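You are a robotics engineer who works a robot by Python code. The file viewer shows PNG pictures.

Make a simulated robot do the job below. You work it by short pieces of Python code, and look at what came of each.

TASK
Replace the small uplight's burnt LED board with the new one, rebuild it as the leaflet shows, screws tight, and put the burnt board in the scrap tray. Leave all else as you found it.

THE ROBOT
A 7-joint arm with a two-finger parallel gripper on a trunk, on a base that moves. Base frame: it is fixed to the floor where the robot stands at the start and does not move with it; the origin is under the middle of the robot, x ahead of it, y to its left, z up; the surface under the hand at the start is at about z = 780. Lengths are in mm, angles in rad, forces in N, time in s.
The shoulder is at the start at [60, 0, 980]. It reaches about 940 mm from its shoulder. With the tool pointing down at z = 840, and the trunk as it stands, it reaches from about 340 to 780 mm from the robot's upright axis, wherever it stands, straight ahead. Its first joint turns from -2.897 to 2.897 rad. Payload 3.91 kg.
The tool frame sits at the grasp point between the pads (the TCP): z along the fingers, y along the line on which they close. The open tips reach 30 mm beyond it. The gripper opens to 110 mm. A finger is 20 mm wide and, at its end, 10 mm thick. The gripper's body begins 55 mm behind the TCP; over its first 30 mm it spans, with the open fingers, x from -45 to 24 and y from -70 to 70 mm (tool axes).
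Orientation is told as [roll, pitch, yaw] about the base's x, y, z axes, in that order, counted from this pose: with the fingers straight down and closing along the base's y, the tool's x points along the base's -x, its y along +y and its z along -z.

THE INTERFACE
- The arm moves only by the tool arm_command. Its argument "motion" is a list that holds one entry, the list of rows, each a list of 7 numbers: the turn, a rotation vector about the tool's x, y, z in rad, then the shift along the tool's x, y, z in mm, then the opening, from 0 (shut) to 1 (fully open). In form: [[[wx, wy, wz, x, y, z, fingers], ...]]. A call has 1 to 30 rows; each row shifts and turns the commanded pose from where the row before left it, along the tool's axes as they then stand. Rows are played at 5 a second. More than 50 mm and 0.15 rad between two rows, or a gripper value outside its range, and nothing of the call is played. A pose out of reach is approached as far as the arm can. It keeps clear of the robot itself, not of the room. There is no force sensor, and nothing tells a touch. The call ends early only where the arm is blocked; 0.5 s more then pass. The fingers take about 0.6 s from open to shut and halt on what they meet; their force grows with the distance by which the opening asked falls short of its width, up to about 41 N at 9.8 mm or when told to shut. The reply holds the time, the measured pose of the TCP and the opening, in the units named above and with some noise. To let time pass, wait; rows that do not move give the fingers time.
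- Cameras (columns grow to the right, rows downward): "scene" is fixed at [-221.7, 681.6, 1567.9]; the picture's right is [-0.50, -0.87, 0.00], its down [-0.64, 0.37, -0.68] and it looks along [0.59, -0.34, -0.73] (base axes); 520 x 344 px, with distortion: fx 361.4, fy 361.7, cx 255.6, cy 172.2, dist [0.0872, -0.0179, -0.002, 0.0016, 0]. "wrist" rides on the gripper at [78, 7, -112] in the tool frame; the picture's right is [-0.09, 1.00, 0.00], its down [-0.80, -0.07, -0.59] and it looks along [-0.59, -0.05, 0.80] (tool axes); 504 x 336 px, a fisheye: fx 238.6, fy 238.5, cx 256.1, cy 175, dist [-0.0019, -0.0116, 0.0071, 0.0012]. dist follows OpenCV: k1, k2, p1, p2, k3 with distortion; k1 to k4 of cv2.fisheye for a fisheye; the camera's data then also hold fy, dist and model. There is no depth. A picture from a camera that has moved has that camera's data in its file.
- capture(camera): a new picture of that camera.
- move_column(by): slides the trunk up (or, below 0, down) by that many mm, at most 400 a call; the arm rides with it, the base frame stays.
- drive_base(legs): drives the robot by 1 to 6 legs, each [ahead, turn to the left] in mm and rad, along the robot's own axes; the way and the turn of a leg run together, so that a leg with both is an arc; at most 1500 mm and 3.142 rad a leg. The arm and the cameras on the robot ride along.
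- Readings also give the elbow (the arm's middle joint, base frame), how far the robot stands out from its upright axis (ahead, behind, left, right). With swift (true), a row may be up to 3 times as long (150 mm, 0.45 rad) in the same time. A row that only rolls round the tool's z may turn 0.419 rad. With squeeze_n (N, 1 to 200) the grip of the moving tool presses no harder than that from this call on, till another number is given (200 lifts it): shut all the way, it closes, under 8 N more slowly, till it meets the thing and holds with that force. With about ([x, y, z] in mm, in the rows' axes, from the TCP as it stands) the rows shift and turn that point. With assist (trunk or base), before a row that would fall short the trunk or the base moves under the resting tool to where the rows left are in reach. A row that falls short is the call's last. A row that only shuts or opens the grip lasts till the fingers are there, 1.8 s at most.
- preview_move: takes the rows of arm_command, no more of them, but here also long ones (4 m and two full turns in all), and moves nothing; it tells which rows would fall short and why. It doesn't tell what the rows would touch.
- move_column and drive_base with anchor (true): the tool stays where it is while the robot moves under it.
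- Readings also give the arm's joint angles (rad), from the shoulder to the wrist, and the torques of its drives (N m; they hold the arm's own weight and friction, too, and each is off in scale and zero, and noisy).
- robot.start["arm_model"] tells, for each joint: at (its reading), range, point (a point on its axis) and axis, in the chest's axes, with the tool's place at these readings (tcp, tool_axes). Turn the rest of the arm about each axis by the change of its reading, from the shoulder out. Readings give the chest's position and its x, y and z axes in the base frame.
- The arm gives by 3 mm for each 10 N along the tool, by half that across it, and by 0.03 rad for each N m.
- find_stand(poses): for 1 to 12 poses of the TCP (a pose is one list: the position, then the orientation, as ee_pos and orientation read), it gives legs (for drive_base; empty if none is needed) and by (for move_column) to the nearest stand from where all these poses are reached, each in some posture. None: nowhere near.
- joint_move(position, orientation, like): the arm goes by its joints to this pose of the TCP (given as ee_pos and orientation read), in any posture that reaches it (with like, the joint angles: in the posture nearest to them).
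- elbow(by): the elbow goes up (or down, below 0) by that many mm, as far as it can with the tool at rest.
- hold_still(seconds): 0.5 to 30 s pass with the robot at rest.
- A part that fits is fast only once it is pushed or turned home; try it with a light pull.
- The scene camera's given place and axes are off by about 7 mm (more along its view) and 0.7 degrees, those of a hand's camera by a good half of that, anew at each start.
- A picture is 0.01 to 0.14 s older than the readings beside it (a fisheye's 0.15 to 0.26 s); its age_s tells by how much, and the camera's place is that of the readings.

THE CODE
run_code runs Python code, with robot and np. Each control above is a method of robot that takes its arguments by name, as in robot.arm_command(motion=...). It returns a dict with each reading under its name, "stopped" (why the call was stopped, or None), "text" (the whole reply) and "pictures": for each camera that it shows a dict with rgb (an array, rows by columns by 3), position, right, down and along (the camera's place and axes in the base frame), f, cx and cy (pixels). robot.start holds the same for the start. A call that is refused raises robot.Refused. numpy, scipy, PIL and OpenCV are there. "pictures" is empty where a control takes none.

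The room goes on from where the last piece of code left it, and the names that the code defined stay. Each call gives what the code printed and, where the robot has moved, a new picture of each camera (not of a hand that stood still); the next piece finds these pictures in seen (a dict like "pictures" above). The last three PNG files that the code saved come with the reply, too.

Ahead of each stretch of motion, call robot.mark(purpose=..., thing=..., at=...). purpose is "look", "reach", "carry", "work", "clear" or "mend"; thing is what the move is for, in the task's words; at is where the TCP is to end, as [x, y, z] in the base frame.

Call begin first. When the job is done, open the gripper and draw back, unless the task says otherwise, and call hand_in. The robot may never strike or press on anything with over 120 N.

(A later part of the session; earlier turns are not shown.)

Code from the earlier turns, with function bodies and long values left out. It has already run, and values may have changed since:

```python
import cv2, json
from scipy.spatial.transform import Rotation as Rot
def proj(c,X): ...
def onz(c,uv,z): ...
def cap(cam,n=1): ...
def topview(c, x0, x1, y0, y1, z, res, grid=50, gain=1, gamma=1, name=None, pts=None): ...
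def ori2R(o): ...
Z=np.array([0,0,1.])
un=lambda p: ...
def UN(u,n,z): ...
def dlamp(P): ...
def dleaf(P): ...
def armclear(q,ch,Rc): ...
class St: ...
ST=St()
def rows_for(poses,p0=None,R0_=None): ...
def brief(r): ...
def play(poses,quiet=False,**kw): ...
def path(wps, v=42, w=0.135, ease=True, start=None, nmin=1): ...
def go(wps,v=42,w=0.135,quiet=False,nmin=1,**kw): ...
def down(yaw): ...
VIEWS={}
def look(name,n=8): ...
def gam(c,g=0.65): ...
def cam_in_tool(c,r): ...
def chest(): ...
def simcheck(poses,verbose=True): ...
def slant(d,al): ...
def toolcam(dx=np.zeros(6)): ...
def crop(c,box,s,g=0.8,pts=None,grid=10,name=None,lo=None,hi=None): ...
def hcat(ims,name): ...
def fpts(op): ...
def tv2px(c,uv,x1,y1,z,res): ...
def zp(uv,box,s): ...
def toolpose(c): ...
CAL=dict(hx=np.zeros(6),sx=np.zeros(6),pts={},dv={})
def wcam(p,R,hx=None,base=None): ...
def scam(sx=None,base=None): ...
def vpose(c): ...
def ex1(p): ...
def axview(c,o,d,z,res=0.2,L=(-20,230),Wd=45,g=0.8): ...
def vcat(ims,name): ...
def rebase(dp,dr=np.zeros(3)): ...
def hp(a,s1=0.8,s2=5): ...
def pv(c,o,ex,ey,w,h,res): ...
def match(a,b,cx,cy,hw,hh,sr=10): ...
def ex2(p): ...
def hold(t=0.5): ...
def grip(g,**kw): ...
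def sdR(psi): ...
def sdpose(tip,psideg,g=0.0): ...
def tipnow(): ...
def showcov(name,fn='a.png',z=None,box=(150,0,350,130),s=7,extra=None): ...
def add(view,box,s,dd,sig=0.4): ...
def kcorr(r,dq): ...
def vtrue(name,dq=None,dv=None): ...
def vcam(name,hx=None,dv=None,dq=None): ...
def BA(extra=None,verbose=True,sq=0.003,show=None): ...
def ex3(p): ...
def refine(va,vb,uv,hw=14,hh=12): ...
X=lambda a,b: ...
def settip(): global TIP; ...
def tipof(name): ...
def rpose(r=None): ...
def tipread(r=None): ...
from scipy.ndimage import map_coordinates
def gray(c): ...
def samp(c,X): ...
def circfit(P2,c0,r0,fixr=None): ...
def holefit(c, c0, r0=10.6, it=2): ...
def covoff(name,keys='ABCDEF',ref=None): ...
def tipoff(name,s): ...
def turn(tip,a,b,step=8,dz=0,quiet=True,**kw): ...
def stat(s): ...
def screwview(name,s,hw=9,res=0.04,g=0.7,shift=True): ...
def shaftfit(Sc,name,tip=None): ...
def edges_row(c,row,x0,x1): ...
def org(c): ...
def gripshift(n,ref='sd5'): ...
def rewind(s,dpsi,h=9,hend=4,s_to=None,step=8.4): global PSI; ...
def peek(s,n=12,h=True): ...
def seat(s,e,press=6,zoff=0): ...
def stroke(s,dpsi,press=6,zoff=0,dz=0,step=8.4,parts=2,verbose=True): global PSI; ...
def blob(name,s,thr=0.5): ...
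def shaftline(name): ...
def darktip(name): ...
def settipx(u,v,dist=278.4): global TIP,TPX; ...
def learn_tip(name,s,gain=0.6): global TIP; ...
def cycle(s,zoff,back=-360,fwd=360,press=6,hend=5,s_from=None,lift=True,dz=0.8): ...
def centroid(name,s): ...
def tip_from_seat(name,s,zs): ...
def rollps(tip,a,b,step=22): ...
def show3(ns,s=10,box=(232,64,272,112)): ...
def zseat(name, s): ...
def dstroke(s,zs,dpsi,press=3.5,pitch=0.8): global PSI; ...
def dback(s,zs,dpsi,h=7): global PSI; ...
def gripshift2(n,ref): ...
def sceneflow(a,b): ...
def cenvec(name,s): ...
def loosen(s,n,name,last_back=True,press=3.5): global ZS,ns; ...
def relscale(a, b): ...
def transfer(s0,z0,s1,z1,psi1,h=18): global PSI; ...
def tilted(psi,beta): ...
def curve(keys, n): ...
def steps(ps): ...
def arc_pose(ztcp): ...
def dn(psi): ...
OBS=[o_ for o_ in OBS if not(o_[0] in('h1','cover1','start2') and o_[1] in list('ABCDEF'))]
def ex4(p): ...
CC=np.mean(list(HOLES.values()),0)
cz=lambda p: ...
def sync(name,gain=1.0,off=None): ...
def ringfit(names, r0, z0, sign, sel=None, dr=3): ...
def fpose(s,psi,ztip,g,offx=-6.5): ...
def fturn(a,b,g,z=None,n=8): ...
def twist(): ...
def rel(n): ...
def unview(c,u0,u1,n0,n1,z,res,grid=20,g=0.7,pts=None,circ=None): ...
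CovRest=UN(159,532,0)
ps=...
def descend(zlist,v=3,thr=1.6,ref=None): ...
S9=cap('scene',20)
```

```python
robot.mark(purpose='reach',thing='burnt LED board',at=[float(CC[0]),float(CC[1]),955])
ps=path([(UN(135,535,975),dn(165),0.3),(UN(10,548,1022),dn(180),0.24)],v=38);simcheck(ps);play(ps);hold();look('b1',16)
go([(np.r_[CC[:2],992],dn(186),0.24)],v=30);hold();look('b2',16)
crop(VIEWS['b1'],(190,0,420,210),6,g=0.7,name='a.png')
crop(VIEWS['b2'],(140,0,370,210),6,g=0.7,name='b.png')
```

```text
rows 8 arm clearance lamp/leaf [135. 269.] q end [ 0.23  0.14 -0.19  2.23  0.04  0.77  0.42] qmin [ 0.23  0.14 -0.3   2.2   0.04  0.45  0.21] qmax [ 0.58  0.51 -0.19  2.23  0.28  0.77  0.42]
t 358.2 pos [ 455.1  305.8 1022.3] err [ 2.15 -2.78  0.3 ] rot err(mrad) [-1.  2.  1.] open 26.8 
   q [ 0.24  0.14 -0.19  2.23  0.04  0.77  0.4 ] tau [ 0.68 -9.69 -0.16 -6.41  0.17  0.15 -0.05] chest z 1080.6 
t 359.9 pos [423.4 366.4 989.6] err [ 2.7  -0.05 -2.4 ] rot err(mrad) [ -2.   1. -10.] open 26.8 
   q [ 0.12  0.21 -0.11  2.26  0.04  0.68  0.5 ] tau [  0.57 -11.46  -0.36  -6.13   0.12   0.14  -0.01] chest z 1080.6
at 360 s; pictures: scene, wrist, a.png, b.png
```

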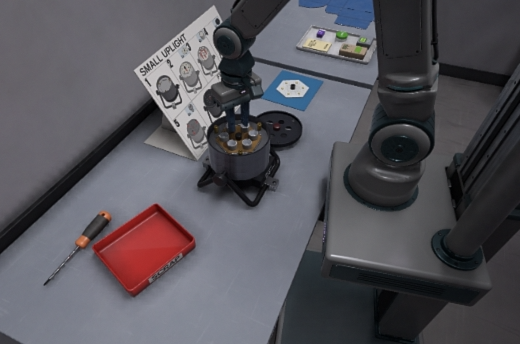

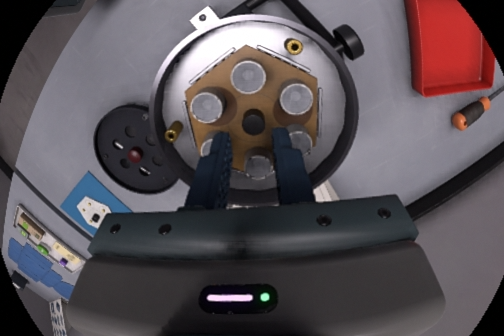

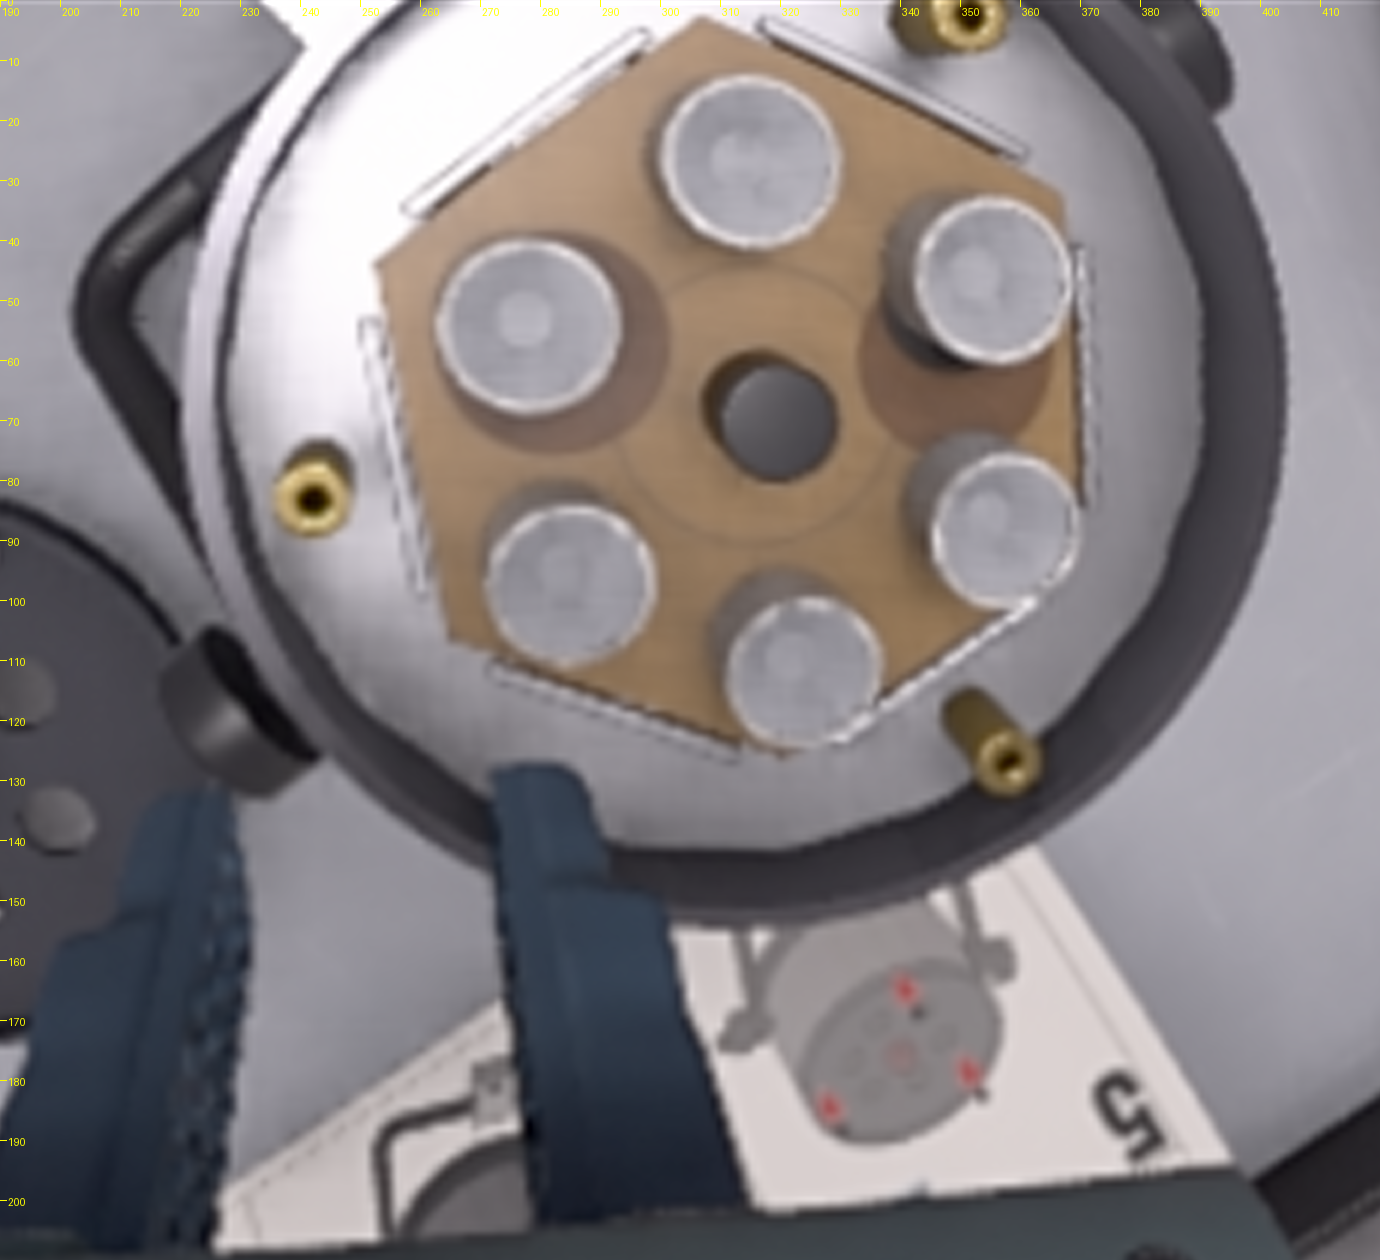

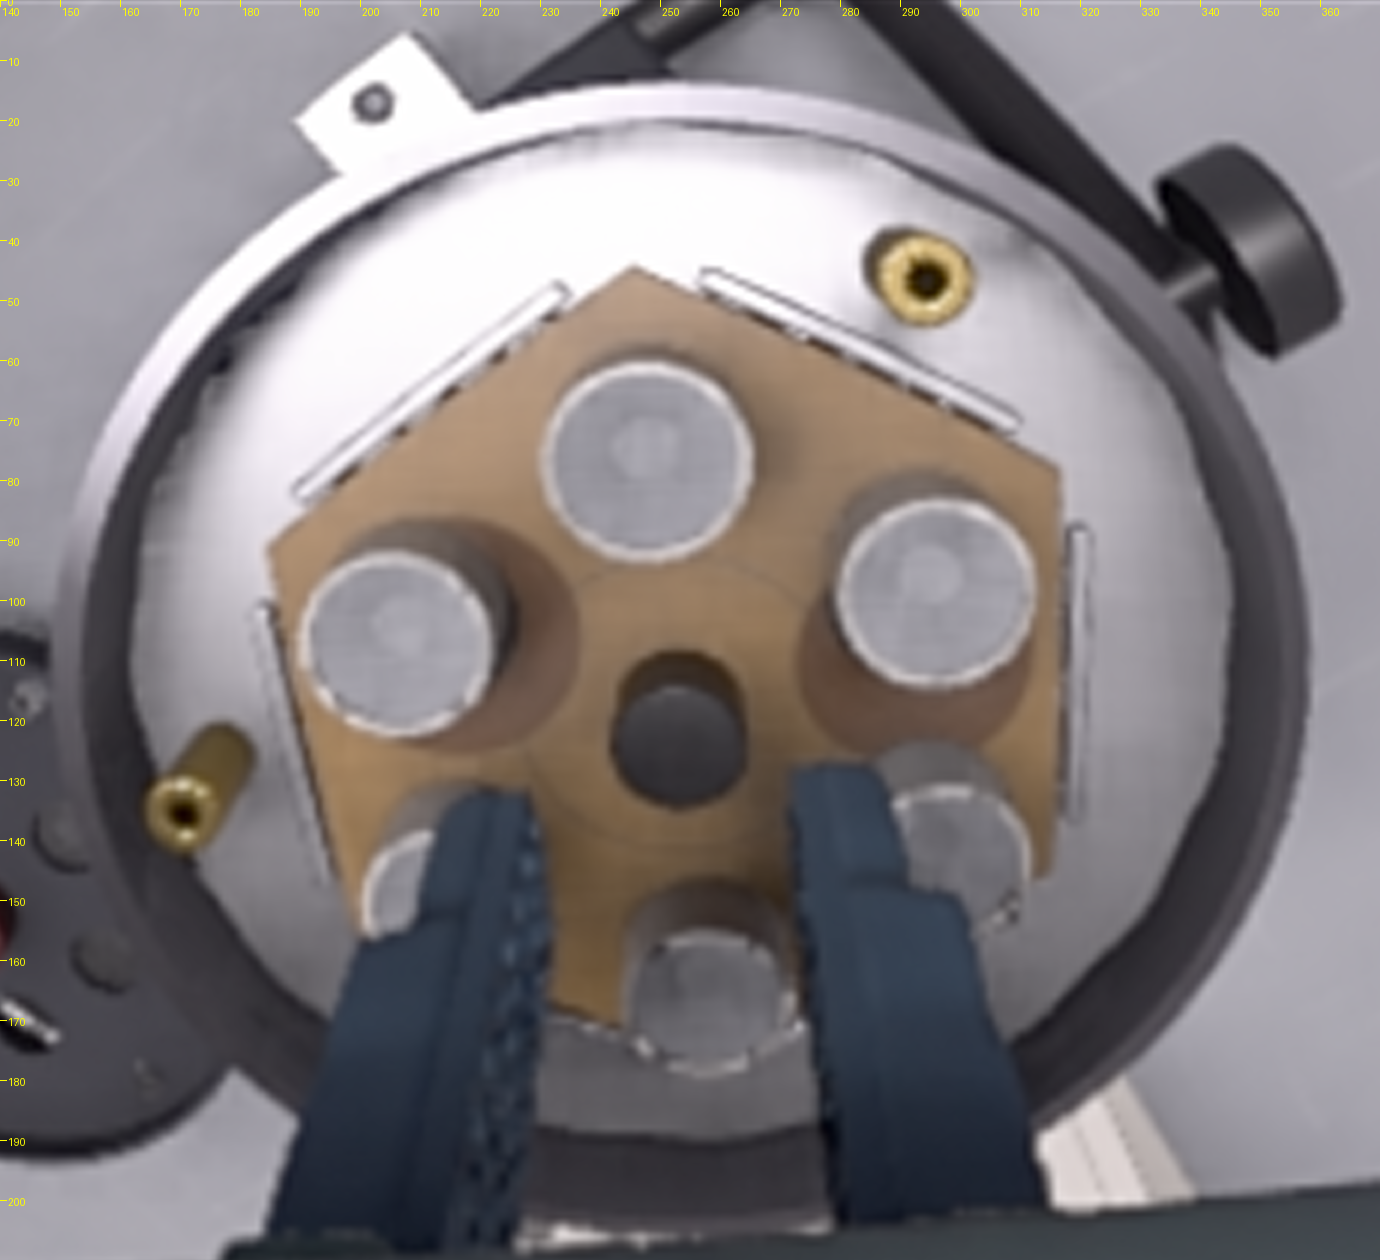

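```python
add('b1',(190,0),6,dict(P2=(313,499),P3=(1008,762),lD=(750,162),lE=(992,280),lF=(1004,529),lA=(803,671),lB=(571,584),lC=(528,326),post=(779,423),cD=(702,15),cE=(1062,192),cC=(373,265),cB=(449,640),cA=(783,758)),0.3)
add('b2',(140,0),6,dict(P1=(926,280),P2=(184,813),lD=(646,461),lE=(935,594),lC=(396,643),lA=(709,1001),post=(680,748),cD=(634,265),cE=(1061,467),cC=(264,551),cF=(1052,876)),0.3)
add('b1',(190,0),6,dict(P1=(968,12)),0.6)
add('scene',(190,70),9,dict(P2=(622,487),P3=(229,510),P1=(449,738),lA=(359,497),lB=(490,487),lC=(564,560),lD=(508,644),lE=(372,653),lF=(298,578),cF=(228,622),cC=(638,598)),0.5)
for k in('cA','cB'): CAL['pts'][k]=onz(vcam('b1'),[o_[2] for o_ in OBS if o_[1]==k][0],925)
def ex5(p):
    l=np.array([p['l'+k][2] for k in 'ABCDEF']);c_=np.array([p['c'+k][2] for k in 'ABCDEF']);P_=np.array([p['P%d'%k] for k in(1,2,3)]);c0=np.mean([p[k] for k in 'ABCDEF'],0)
    return np.r_[ex4(p),(l-l.mean())/0.15,(c_-c_.mean())/0.15,(P_[:,2]-P_[:,2].mean())/0.1,(P_.mean(0)-c0)[:2]/0.15]
BA(ex5,False,sq=0.001);pts=CAL['pts'];tc=toolcam(CAL['hx']);CCn=np.mean([pts[k] for k in 'ABCDEF'],0);print(CCn,CC,CAL['dv']['b1'],CAL['dv']['b2'],CAL['hx'])
pol=lambda x,c0=None:np.round([abs(cz(x-(CCn if c0 is None else c0))),np.degrees(np.angle(cz(x-(CCn if c0 is None else c0)))),x[2]],2)
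for k in ['P1','P2','P3','post']+['l'+k for k in 'ABCDEF']+['c'+k for k in 'ABCDEF']: print(k,pts[k],pol(pts[k]))
```

```text
[420.7  366.5  941.94] [420.7  366.45 942.  ] [ 0.39  0.48  0.18 -0.   -0.    0.  ] [-0.38 -0.69 -0.01  0.    0.   -0.  ] [-1.49  1.86  0.28  0.   -0.01 -0.  ]
P1 [360.16 393.02 938.62] [ 66.09 156.34 938.62]
P2 [427.73 300.76 938.63] [ 66.12 -83.89 938.63]
P3 [474.2  405.7  938.62] [ 66.33  36.23 938.62]
post [420.63 366.44 936.01] [   0.09 -139.39  936.01]
lA [458.09 370.65 938.24] [ 37.62   6.33 938.24]
lB [443.04 335.78 938.27] [ 37.98 -53.98 938.27]
lC [405.35 331.63 938.25] [  38.1  -113.77  938.25]
lD [382.94 362.2  938.26] [  38.   -173.51  938.26]
lE [398.34 396.85 938.27] [ 37.69 126.38 938.27]
lF [435.74 401.02 938.26] [ 37.65  66.45 938.26]
cA [479.8  372.09 922.9 ] [ 59.36   5.4  922.9 ]
cB [456.03 318.23 922.9 ] [ 59.81 -53.79 922.9 ]
cC [396.95 311.57 922.92] [  59.85 -113.38  922.92]
cD [361.13 360.14 922.89] [  59.91 -173.91  922.89]
cE [384.85 414.73 922.91] [ 60.1  126.62 922.91]
cF [445.51 421.12 922.91] [ 59.99  65.57 922.91]
at 360 s; pictures: none, as the robot has not moved
```

```python
HOLES={k:pts[k].copy() for k in 'ABCDEF'};CC=np.mean(list(HOLES.values()),0)
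TH0=6.2;ZB=922.9;ZL=938.3;ZST=938.6
POSTS=[np.r_[CC[:2]+66.15*np.array([np.cos(a),np.sin(a)]),ZST] for a in np.radians([156.2,-83.8,36.2])]
def chan(c,kind):
    key='ch_'+kind
    if key not in c:
        a=np.asarray(c['rgb'],float)
        c[key]={'gray':(a.mean(2)/255)**0.6*255,'brass':(a[...,0]+a[...,1]-2*a[...,2])/(a.sum(2)+60)*300,'blue':(a[...,2]-a[...,0])/(a.sum(2)+30)*300}[kind]
    return c[key]
def samp2(c,X,kind='gray'):
    p=proj(c,X.reshape(-1,3));v=map_coordinates(chan(c,kind),[p[:,1],p[:,0]],order=3,mode='nearest')
    ok=(p[:,0]>1)&(p[:,0]<502)&(p[:,1]>1)&(p[:,1]<334)&~occl(c,p);v[~ok]=np.nan;return v.reshape(X.shape[:-1])
def occl(c,p):
    if 'mask' not in c:
        m=np.zeros((336,504),np.uint8);op=c['r']['opening']
        for sg in(-1,1):
            for (z0,z1,th) in((8,31,11.5),(-55,10,19)):
                X=[[x,sg*(op/2+y),z] for x in(-11,11) for y in(-0.8,th) for z in np.linspace(z0,z1,4)];cv2.fillConvexPoly(m,cv2.convexHull(np.int32(np.round(proj(tc,X)))),1)
        yy,xx=np.mgrid[:336,:504];m[yy>212-(xx-100)*0.057]=1;c['mask']=m>0
    return c['mask'][np.clip(np.round(p[:,1]).astype(int),0,335),np.clip(np.round(p[:,0]).astype(int),0,503)]
def edgefit(c,c0,r0,kind='gray',sign=-1,side=None,dr=2.0,fix=True,nth=48,ming=0.3):
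    c0=np.array(c0,float);th=np.linspace(0,2*np.pi,nth,endpoint=False);E=np.c_[np.cos(th),np.sin(th),0*th];rr=np.arange(r0-dr,r0+dr,0.05)
    for _ in range(2):
        I=samp2(c,c0+E[:,None]*rr[None,:,None],kind);G_=np.gradient(I,axis=1);G_=np.abs(G_) if sign==0 else G_*sign;ok=~np.isnan(G_).any(1);G_=np.nan_to_num(G_)
        rad=rr[G_.argmax(1)];P3=c0+E*rad[:,None];v=P3-c['position'];v/=-v[:,2:3];k=(v[:,:2]*E[:,:2]).sum(1);ok&=G_.max(1)>ming
        if side is not None: ok&=side(k)
        if ok.sum()<nth/4: return None
        x,e=circfit(P3[ok,:2],c0,r0,r0 if fix else None);c0[:2]=x[:2]
    return np.r_[x,e,ok.sum()]
for n in('b1','b2'):
    c=vcam(n)
    print(n,[None if r is None else np.round(r-np.r_[p[:2],0,0,0],2) for p in POSTS for r in [edgefit(c,p,5.0,'brass',-1,lambda k:k>-0.08,fix=False)]])
    for r0,sg,sd in((82,1,lambda k:k>0.15),(78,0,lambda k:k<0.1)):
        r=edgefit(c,np.r_[CC[:2],ZST],r0,'gray',sg,sd,fix=False,nth=120);print('  rim',None if r is None else r-np.r_[CC[:2],0,0,0])
    print('  lens',[None if r is None else np.round(r-np.r_[pts['l'+k][:2],0,0,0],2) for k in 'ABCDEF' for r in [edgefit(c,pts['l'+k],12,'gray',-1,fix=False)]])
sync('b2');GP=21.5/110.2
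go([(np.r_[CC[:2],ZB+32.2],dn(186.2),GP)],v=12);hold();look('b3',12)
crop(VIEWS['b3'],(140,0,370,210),5,g=0.7,name='a.png',pts=proj(vcam('b3'),POSTS+[pts['post']]+[pts['l'+k] for k in 'ABCDEF']));print(vtrue('b3')[0]-ST.p)
```

```text
b1 [array([-0.88,  0.02,  6.1 ,  0.05, 15.  ]), array([ 0.11, -0.33,  5.2 ,  0.04, 30.  ]), array([ 0.51,  0.51,  6.51,  0.06, 27.  ])]
  rim [-0.18  0.26 82.35  0.1  57.  ]
  rim None
  lens [array([ 0.51,  0.03, 12.29,  0.1 , 48.  ]), array([ 0.3 , -0.  , 12.21,  0.1 , 48.  ]), array([ 0.12,  0.14, 12.19,  0.06, 48.  ]), array([-0.03,  0.32, 12.15,  0.07, 48.  ]), array([ 0.03,  0.63, 12.24,  0.09, 48.  ]), array([ 0.45,  0.6 , 12.27,  0.09, 48.  ])]
b2 [array([ 0.07, -0.37,  5.37,  0.08, 34.  ]), array([ 0.52, -1.08,  5.52,  0.14, 27.  ]), None]
  rim [ 0.06 -0.29 82.39  0.15 38.  ]
  rim None
  lens [array([ 0.73, -0.15, 12.36,  0.26, 39.  ]), None, array([ 0.32, -0.18, 12.2 ,  0.07, 48.  ]), array([ 0.18, -0.  , 12.14,  0.09, 48.  ]), array([ 0.08,  0.23, 12.19,  0.09, 48.  ]), array([ 0.2 ,  0.21, 12.11,  0.1 , 17.  ])]
t 361.8 pos [420.4 366.6 956.2] err [-0.3  0.1  1.1] rot err(mrad) [ 3. -1. -4.] open 20.8 
   q [ 0.13  0.28 -0.1   2.29  0.06  0.57  0.48] tau [  0.5  -11.75  -0.65  -5.59   0.07   0.    -0.03] chest z 1080.6 
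[ 0.07 -0.64  1.15]
at 362 s; pictures: scene, wrist, a.png
```

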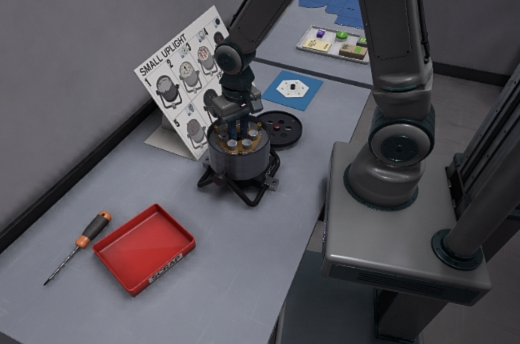

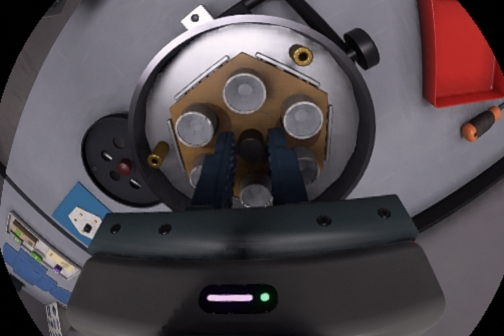

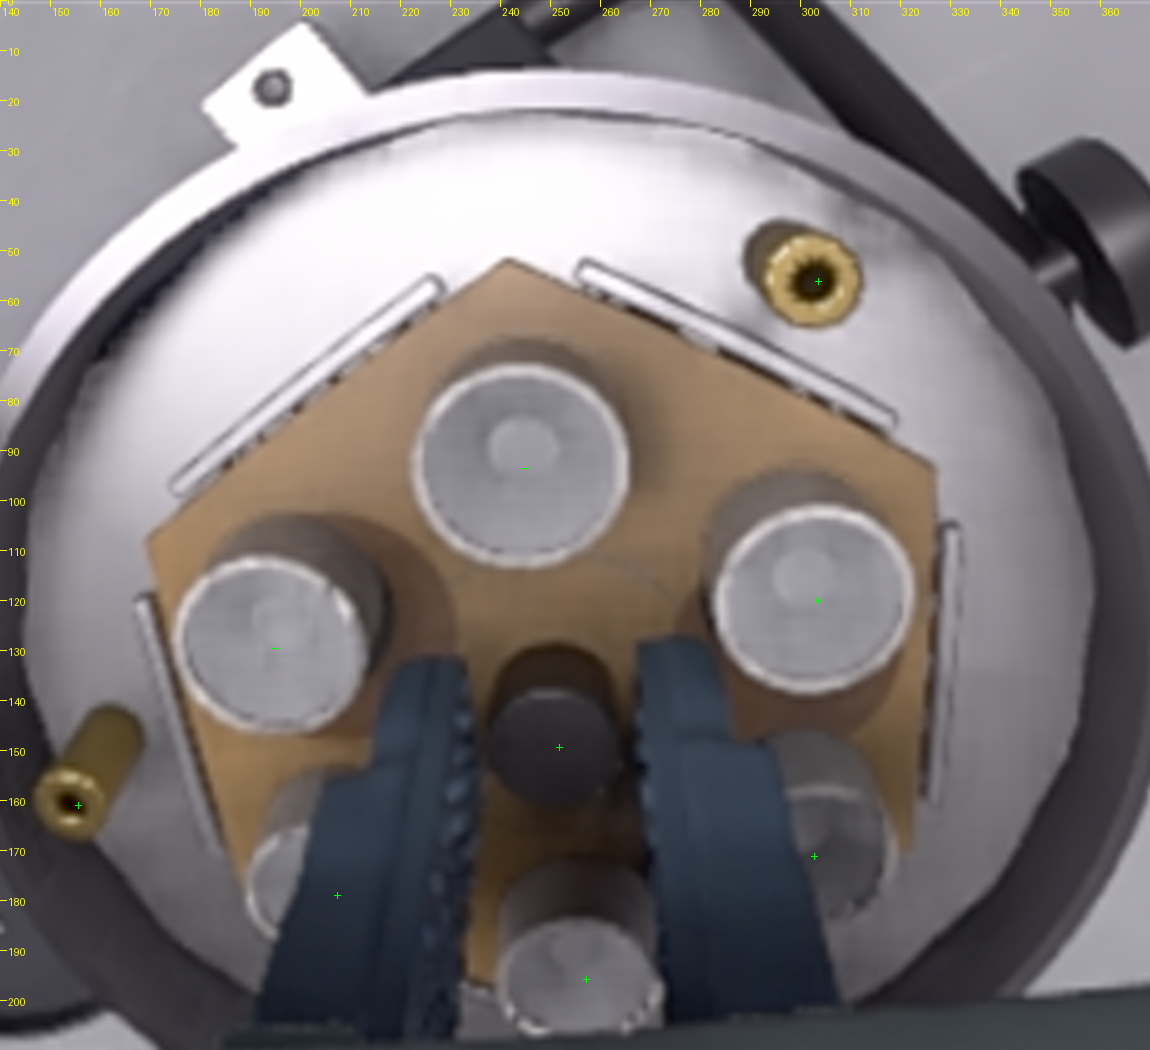

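```python
p0=ST.p-Z*1.0
play([(p0,ST.R,GP),(p0,ST.R,0)]);BoardPick=(ST.p.copy(),ST.R.copy())
robot.mark(purpose='carry',thing='burnt LED board',at=list(map(float,UN(-262,445,812))))
go([(p0+Z*7,None,0)],v=2.5);hold();brief(ST.r);look('b4',12)
hcat([crop(VIEWS[n],(150,30,350,210),4,g=0.7) for n in('b3','b4')],'a.png')
```

```text
t 363.0 pos [420.7 366.7 956.1] err [-0.   0.2  2. ] rot err(mrad) [ 3. -1. -4.] open 16.7 
   q [ 0.13  0.28 -0.1   2.29  0.06  0.57  0.48] tau [  0.37 -11.23   0.14  -4.47   0.     0.08  -0.06] chest z 1080.6 
t 364.2 pos [420.2 366.9 961.5] err [-0.5  0.4  0.4] rot err(mrad) [ 3. -1. -4.] open 16.7 
   q [ 0.13  0.27 -0.1   2.29  0.05  0.59  0.48] tau [  0.45 -11.84  -0.42  -5.36   0.04   0.1   -0.02] chest z 1080.6 
t 364.7 pos [420.2 366.9 961.3] err [-0.5  0.4  0.2] rot err(mrad) [ 3. -1. -4.] open 16.7 
   q [ 0.13  0.27 -0.1   2.29  0.05  0.59  0.48] tau [  0.33 -11.91  -0.25  -5.61   0.05   0.08  -0.01] chest z 1080.6
at 365 s; pictures: scene, wrist, a.png
```

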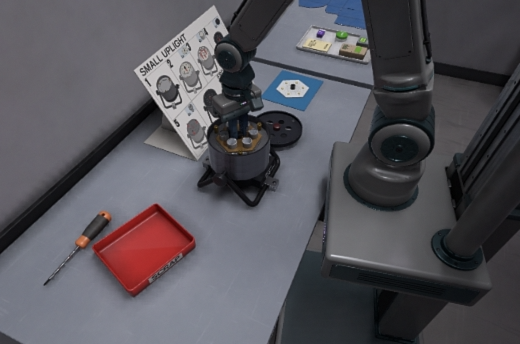

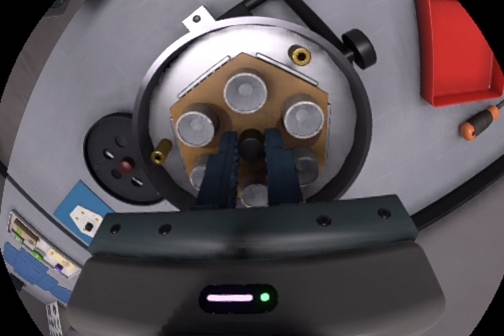

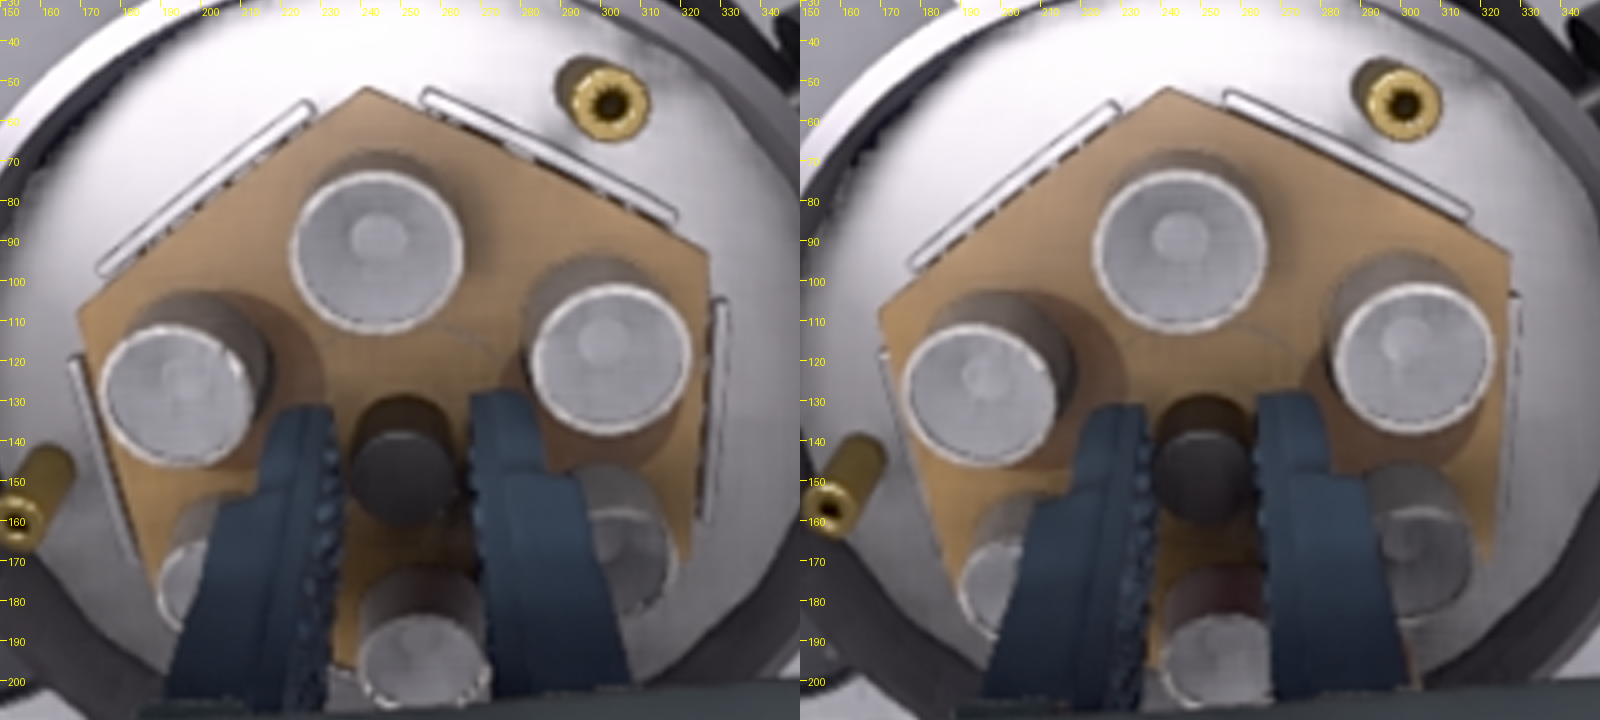

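```python
OB=UN(-280,432,0)
ps=path([(np.r_[CC[:2],992],None,0),(UN(-130,515,1002),None,0),(UN(-245,452,965),None,0),(OB+Z*870,None,0),(OB+Z*820,None,0)],v=27)
for p,R,g in ps:
    x=un(p);r_=np.linalg.norm((p-CC)[:2]);assert r_<8 or r_>158 or x[2]>985,(x,r_)
simcheck(ps);print(robot.preview_move(motion=[rows_for(ps)])['text'])
robot.mark(purpose='carry',thing='burnt LED board',at=list(map(float,OB+Z*813)))
play(ps)
descend([814,812,810,808],v=3)
```

```text
rows 17 arm clearance lamp/leaf [150. 292.] q end [-0.5   0.62  0.03  2.39 -0.15  0.13  1.42] qmin [-0.5   0.11 -0.11  2.27 -0.15  0.13  0.49] qmax [0.12 0.62 0.12 2.41 0.04 0.69 1.42]
every row is in reach
t 368.5 pos [189.7 477.5 821.7] err [-0.97 -0.68  1.7 ] rot err(mrad) [ 3. -1. -4.] open 16.7 
   q [-0.51  0.61  0.03  2.4  -0.12  0.13  1.4 ] tau [  0.04 -15.52  -0.15  -1.83   0.1    0.14   0.06] chest z 1080.6 
z cmd 814.0 got 814.0 give -1.7 dtau [-0.04 -0.17 -0.08] rot [ 3. -1. -4.]
z cmd 812.0 got 813.9 give 0.2 dtau [2.42 0.09 0.06] rot [ 3. -1. -4.]
z cmd 810.0 got 813.9 give 2.2 dtau [ 5.35 -0.04 -0.24] rot [ 3. -1. -4.]
at 370 s; pictures: scene, wrist
```

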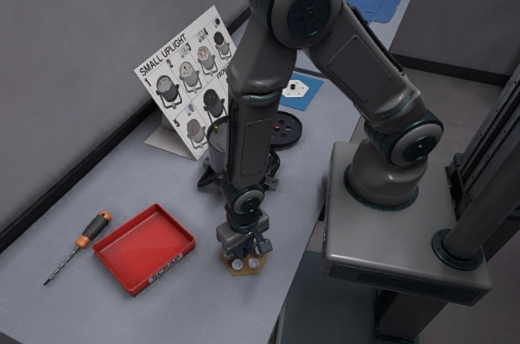

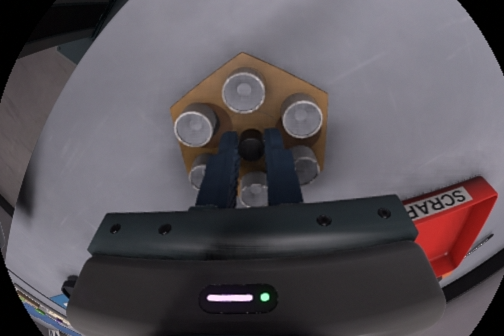

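```python
robot.mark(purpose='clear',thing='burnt LED board',at=list(map(float,OB+Z*850)))
play([(OB+Z*812.8,ST.R,0),(OB+Z*812.8,ST.R,GP)],quiet=True)
go([(OB+Z*862,None,GP)],v=20);hold();look('o1',12)
robot.mark(purpose='reach',thing='new LED board',at=[700,-12,815])
ps=path([(UN(-255,448,960),dn(186),GP),(UN(-150,505,1005),dn(186),0.4),(UN(-45,556,1005),dn(186),0.5)],v=40);simcheck(ps)
play(ps);hold();look('e1',16)
crop(VIEWS['e1'],(140,0,370,210),6,g=0.9,name='a.png')
topview(vcam('o1'),OB[0]-75,OB[0]+75,OB[1]-75,OB[1]+75,796.1,0.15,10,name='b.png')
```

```text
t 372.1 pos [190.5 478.  862.3] err [-0.17 -0.18  0.3 ] rot err(mrad) [ 3. -1. -4.] open 21.5 
   q [-0.46  0.49  0.08  2.41 -0.15  0.24  1.42] tau [ -0.16 -13.71   0.37  -2.9    0.12   0.11   0.02] chest z 1080.7 
rows 10 arm clearance lamp/leaf [180. 306.] q end [ 0.19  0.18 -0.07  2.24  0.02  0.72  0.49] qmin [-0.43  0.1  -0.07  2.24 -0.14  0.31  0.49] qmax [0.19 0.43 0.17 2.41 0.02 0.72 1.41]
t 375.1 pos [ 426.8  356.3 1005.3] err [-0.89 -1.79  0.3 ] rot err(mrad) [3. 2. 3.] open 57.8 
   q [ 0.16  0.17 -0.11  2.25  0.03  0.72  0.46] tau [  0.09 -10.17  -0.15  -6.39  -0.02  -0.07  -0.07] chest z 1080.7
at 376 s; pictures: scene, wrist, a.png, b.png
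```

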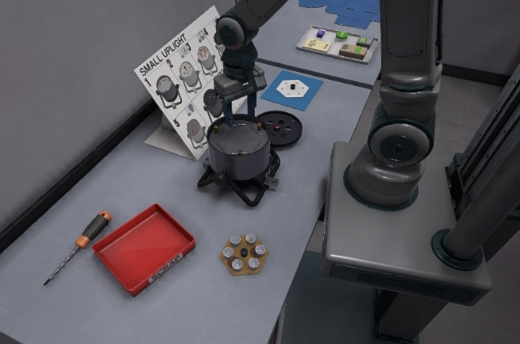

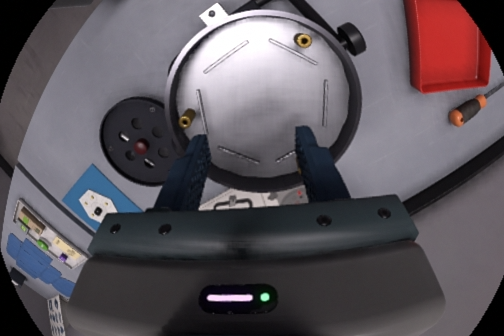

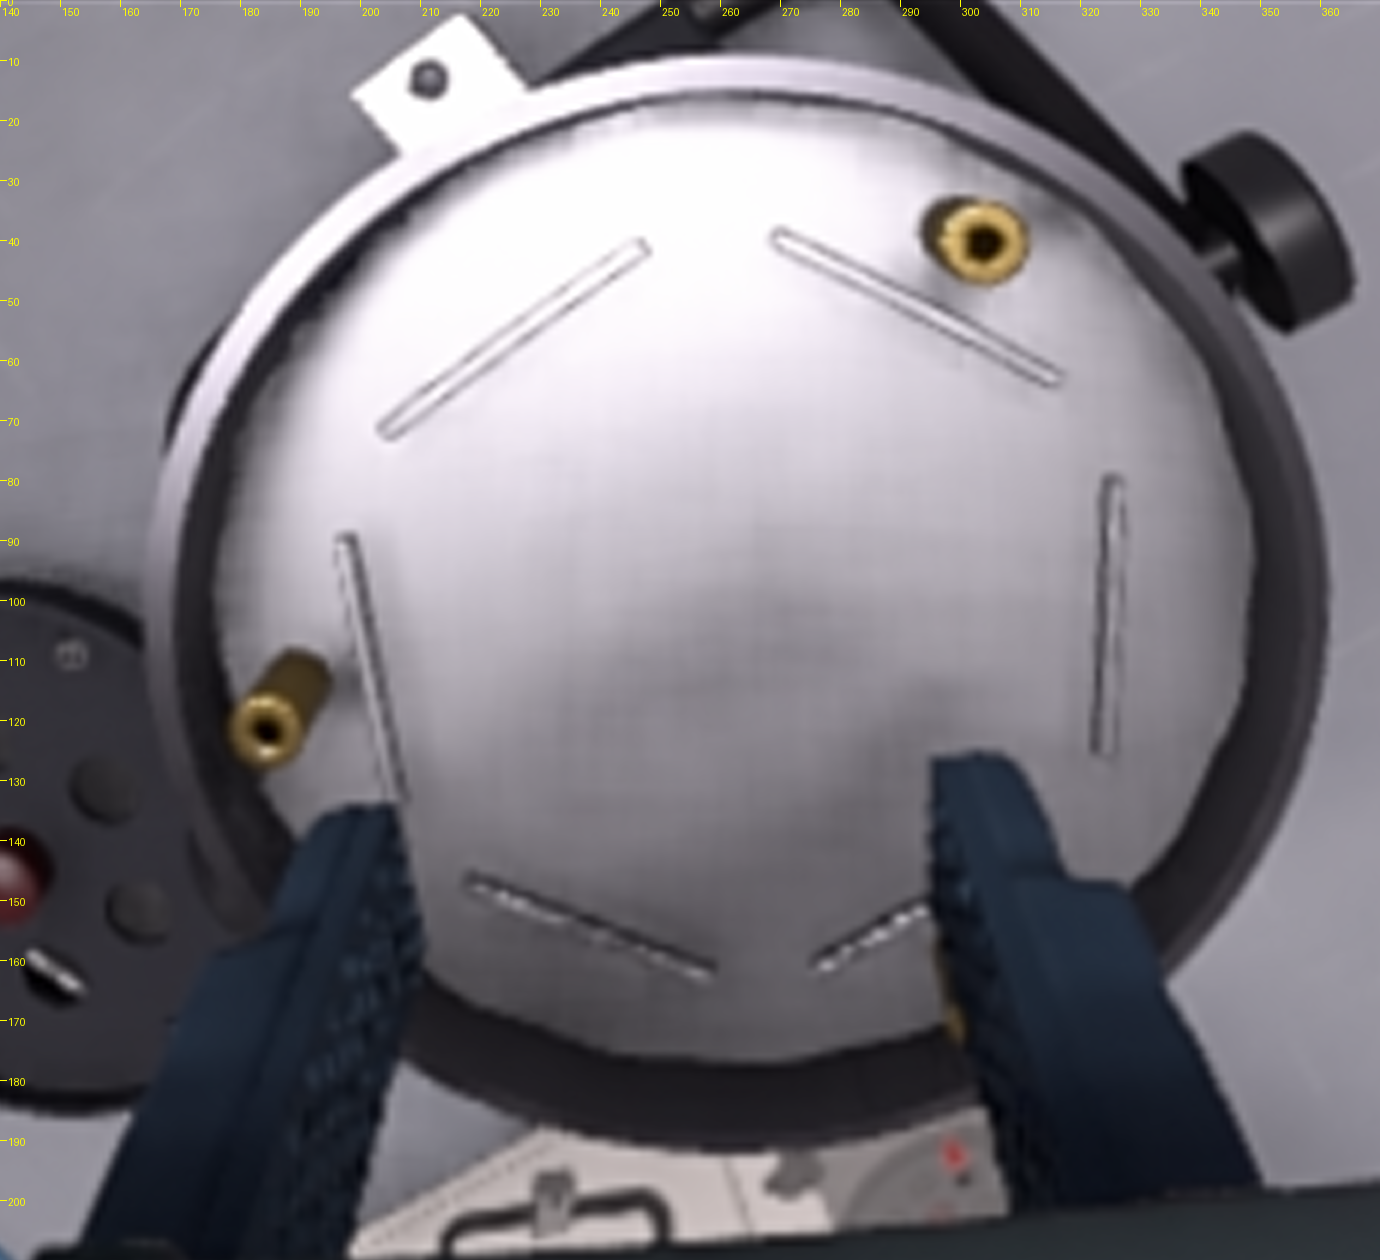

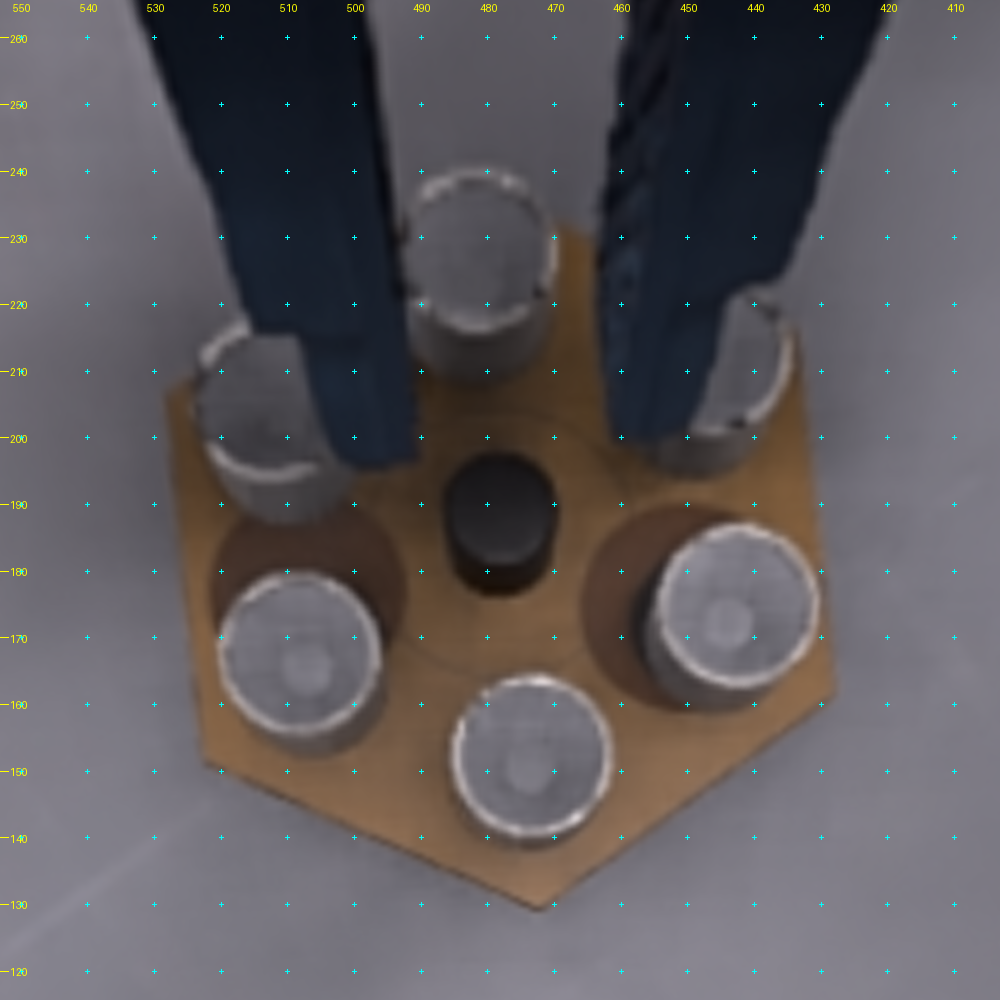

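```python
import inspect
print(list(VIEWS.keys()))
c=vcam('e1');crop(c,(0,0,504,336),2,name='a.png',grid=50)
s=cap('scene',4);crop(s,(0,0,520,344),2,name='b.png',grid=50)
```

```text
['start2', 'cover1', 'sd1', 'start', 'sd2', 'sd2b', 'sd3', 'sd4', 'sd5', 'h1', 'h2', 'h3', 'h4', 'h5', 'h6', 'h7', 'h8', 'h9', 'h10', 'h11', 'h12', 'h13', 'h14', 'h15', 'h16', 'h17', 'h18', 'h19', 'h20', 'h21', 'h22', 'h23', 'h24', 'h25', 'h26', 'h27', 'h28', 'h29', 'h30', 'h31', 'h32', 'h33', 'h34', 'h35', 'h36', 'h37', 'h38', 'h39', 'h40', 'h41', 'h42', 'h43', 'h44', 'h45', 'h46', 'h47', 'h48', 'h49', 'h50', 'h51', 'h52', 'h53', 'h54', 'h55', 'h56', 'h57', 'h58', 'h59', 'p1', 'p2', 'p3', 'c1', 'c2', 'c3', 'c4', 'c5', 'f1', 'f2', 'f3', 'f4', 'f5', 'c6', 'c7', 'c8', 'c9', 'c10', 'c11', 'b1', 'b2', 'b3', 'b4', 'o1', 'e1']
at 376 s; pictures: a.png, b.png
```

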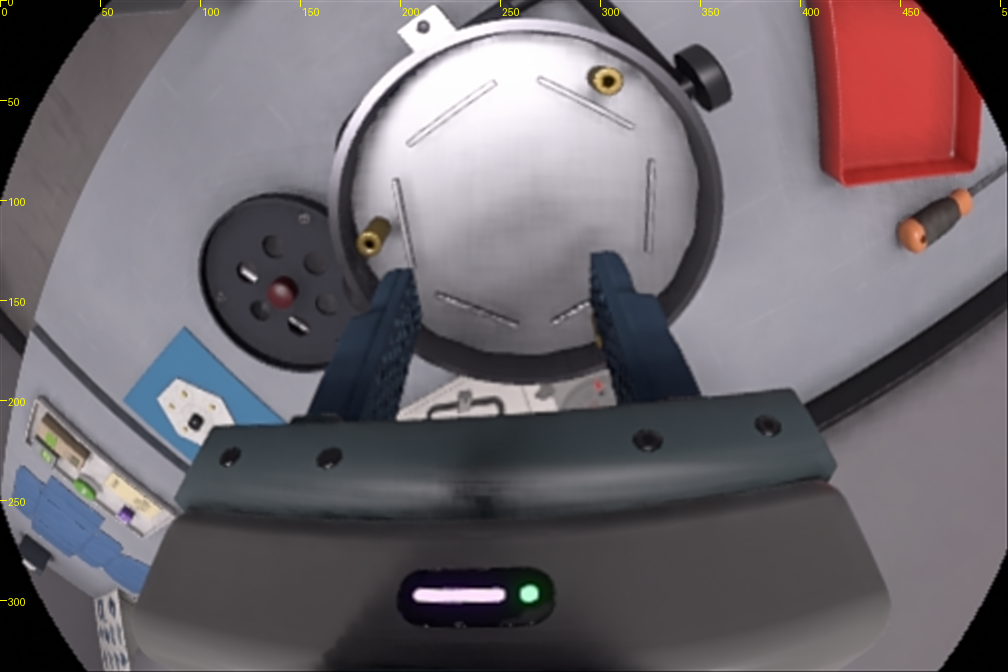

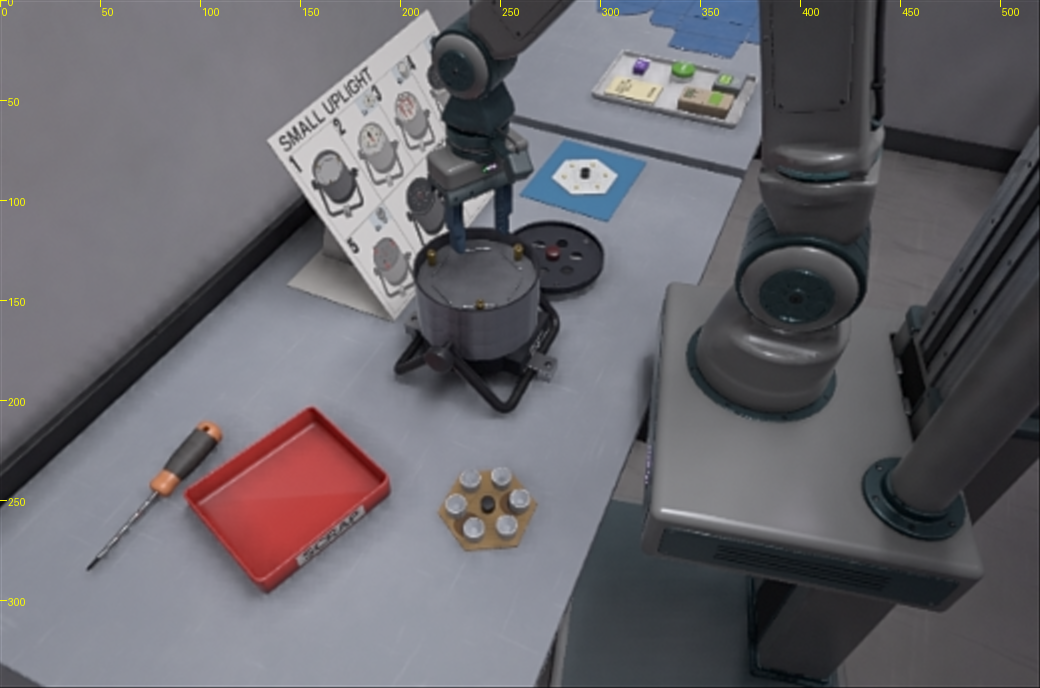

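```python
c=vcam('e1')
th=np.radians(TH0+60*np.arange(6));corn=CC[:2]+60*np.c_[np.cos(th),np.sin(th)]
hexpts=np.concatenate([np.linspace(corn[i],corn[(i+1)%6],9) for i in range(6)])
im=topview(c,340,500,286,446,922,0.16,grid=20,pts=hexpts,name='a.png',gamma=1.0)
print(CC,TH0,ZB,BoardPick)
L=np.array([CAL['pts']['L%d'%i] for i in range(1,7)]);NB=L.mean(0);print(NB,np.degrees(np.arctan2(L[:,1]-NB[1],L[:,0]-NB[0]))%60,np.linalg.norm(L-NB,axis=1))
for n in ['c11','c10','c9']:
    print(n,vtrue(n)[0],proj(vcam(n),NB))
```

```text
[420.7  366.5  941.94] 6.2 922.9 (array([420.7, 366.5, 954.1]), array([[-0.99, -0.11, -0.  ],
       [-0.11,  0.99, -0.  ],
       [ 0.  , -0.  , -1.  ]]))
[701.81   0.46 783.15] [2.98 3.98 3.12 3.98 3.48 4.33] [38.75 38.42 38.   38.41 38.41 38.12]
c11 [526.84 176.76 867.95] [[209.64 264.49]]
c10 [526.52 176.46 829.82] [[206.26 287.6 ]]
c9 [525.95 176.72 836.73] [[207.58 282.09]]
at 376 s; pictures: a.png
```

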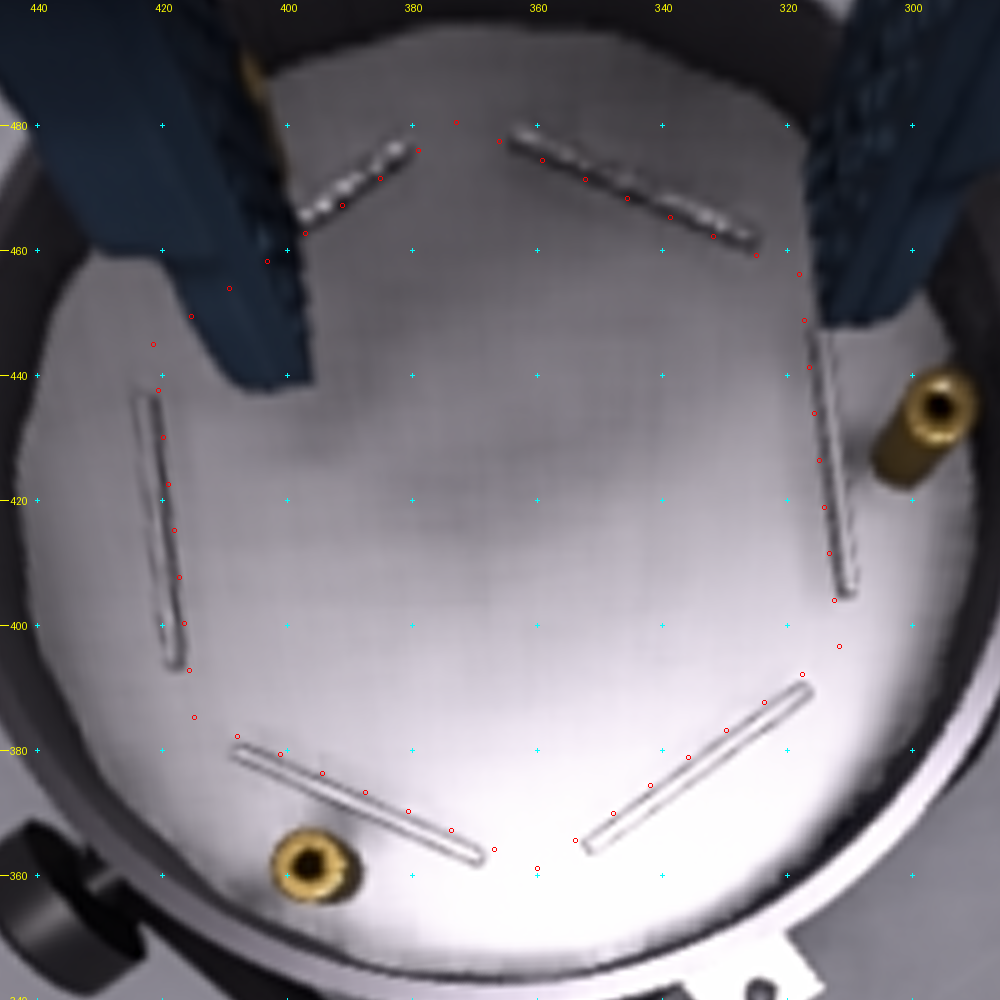

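```python
PN=123.6
ps=path([([470,300,1005],dn(174),0.45),([640,75,940],dn(134),0.36),([701.8,0.5,865],dn(PN),0.32)],v=44)
qs=simcheck(ps);steps(ps)
robot.mark(purpose='reach',thing='new LED board',at=[701.8,0.5,814])
play(ps);hold();c=look('n1')
crop(vcam('n1'),(100,0,400,220),3.4,name='a.png',grid=20,g=1.0,pts=proj(vcam('n1'),L))
```

```text
rows 13 arm clearance lamp/leaf [180. 223.] q end [ 0.88  0.92 -0.38  1.47  0.41  0.82  0.45] qmin [ 0.19  0.18 -0.38  1.47  0.04  0.72  0.36] qmax [ 0.88  0.92 -0.14  2.24  0.41  0.82  0.47]
max turn 0.118 max shift 40.5 13
t 379.3 pos [703.2   1.  860.6] err [ 1.4  0.5 -4.4] rot err(mrad) [ 5.  1. -3.] open 35.0 
   q [ 0.88  0.93 -0.38  1.47  0.42  0.83  0.44] tau [  0.45 -22.29  -2.81  -6.31   0.04   0.14  -0.01] chest z 1080.7
at 380 s; pictures: scene, wrist, a.png
```

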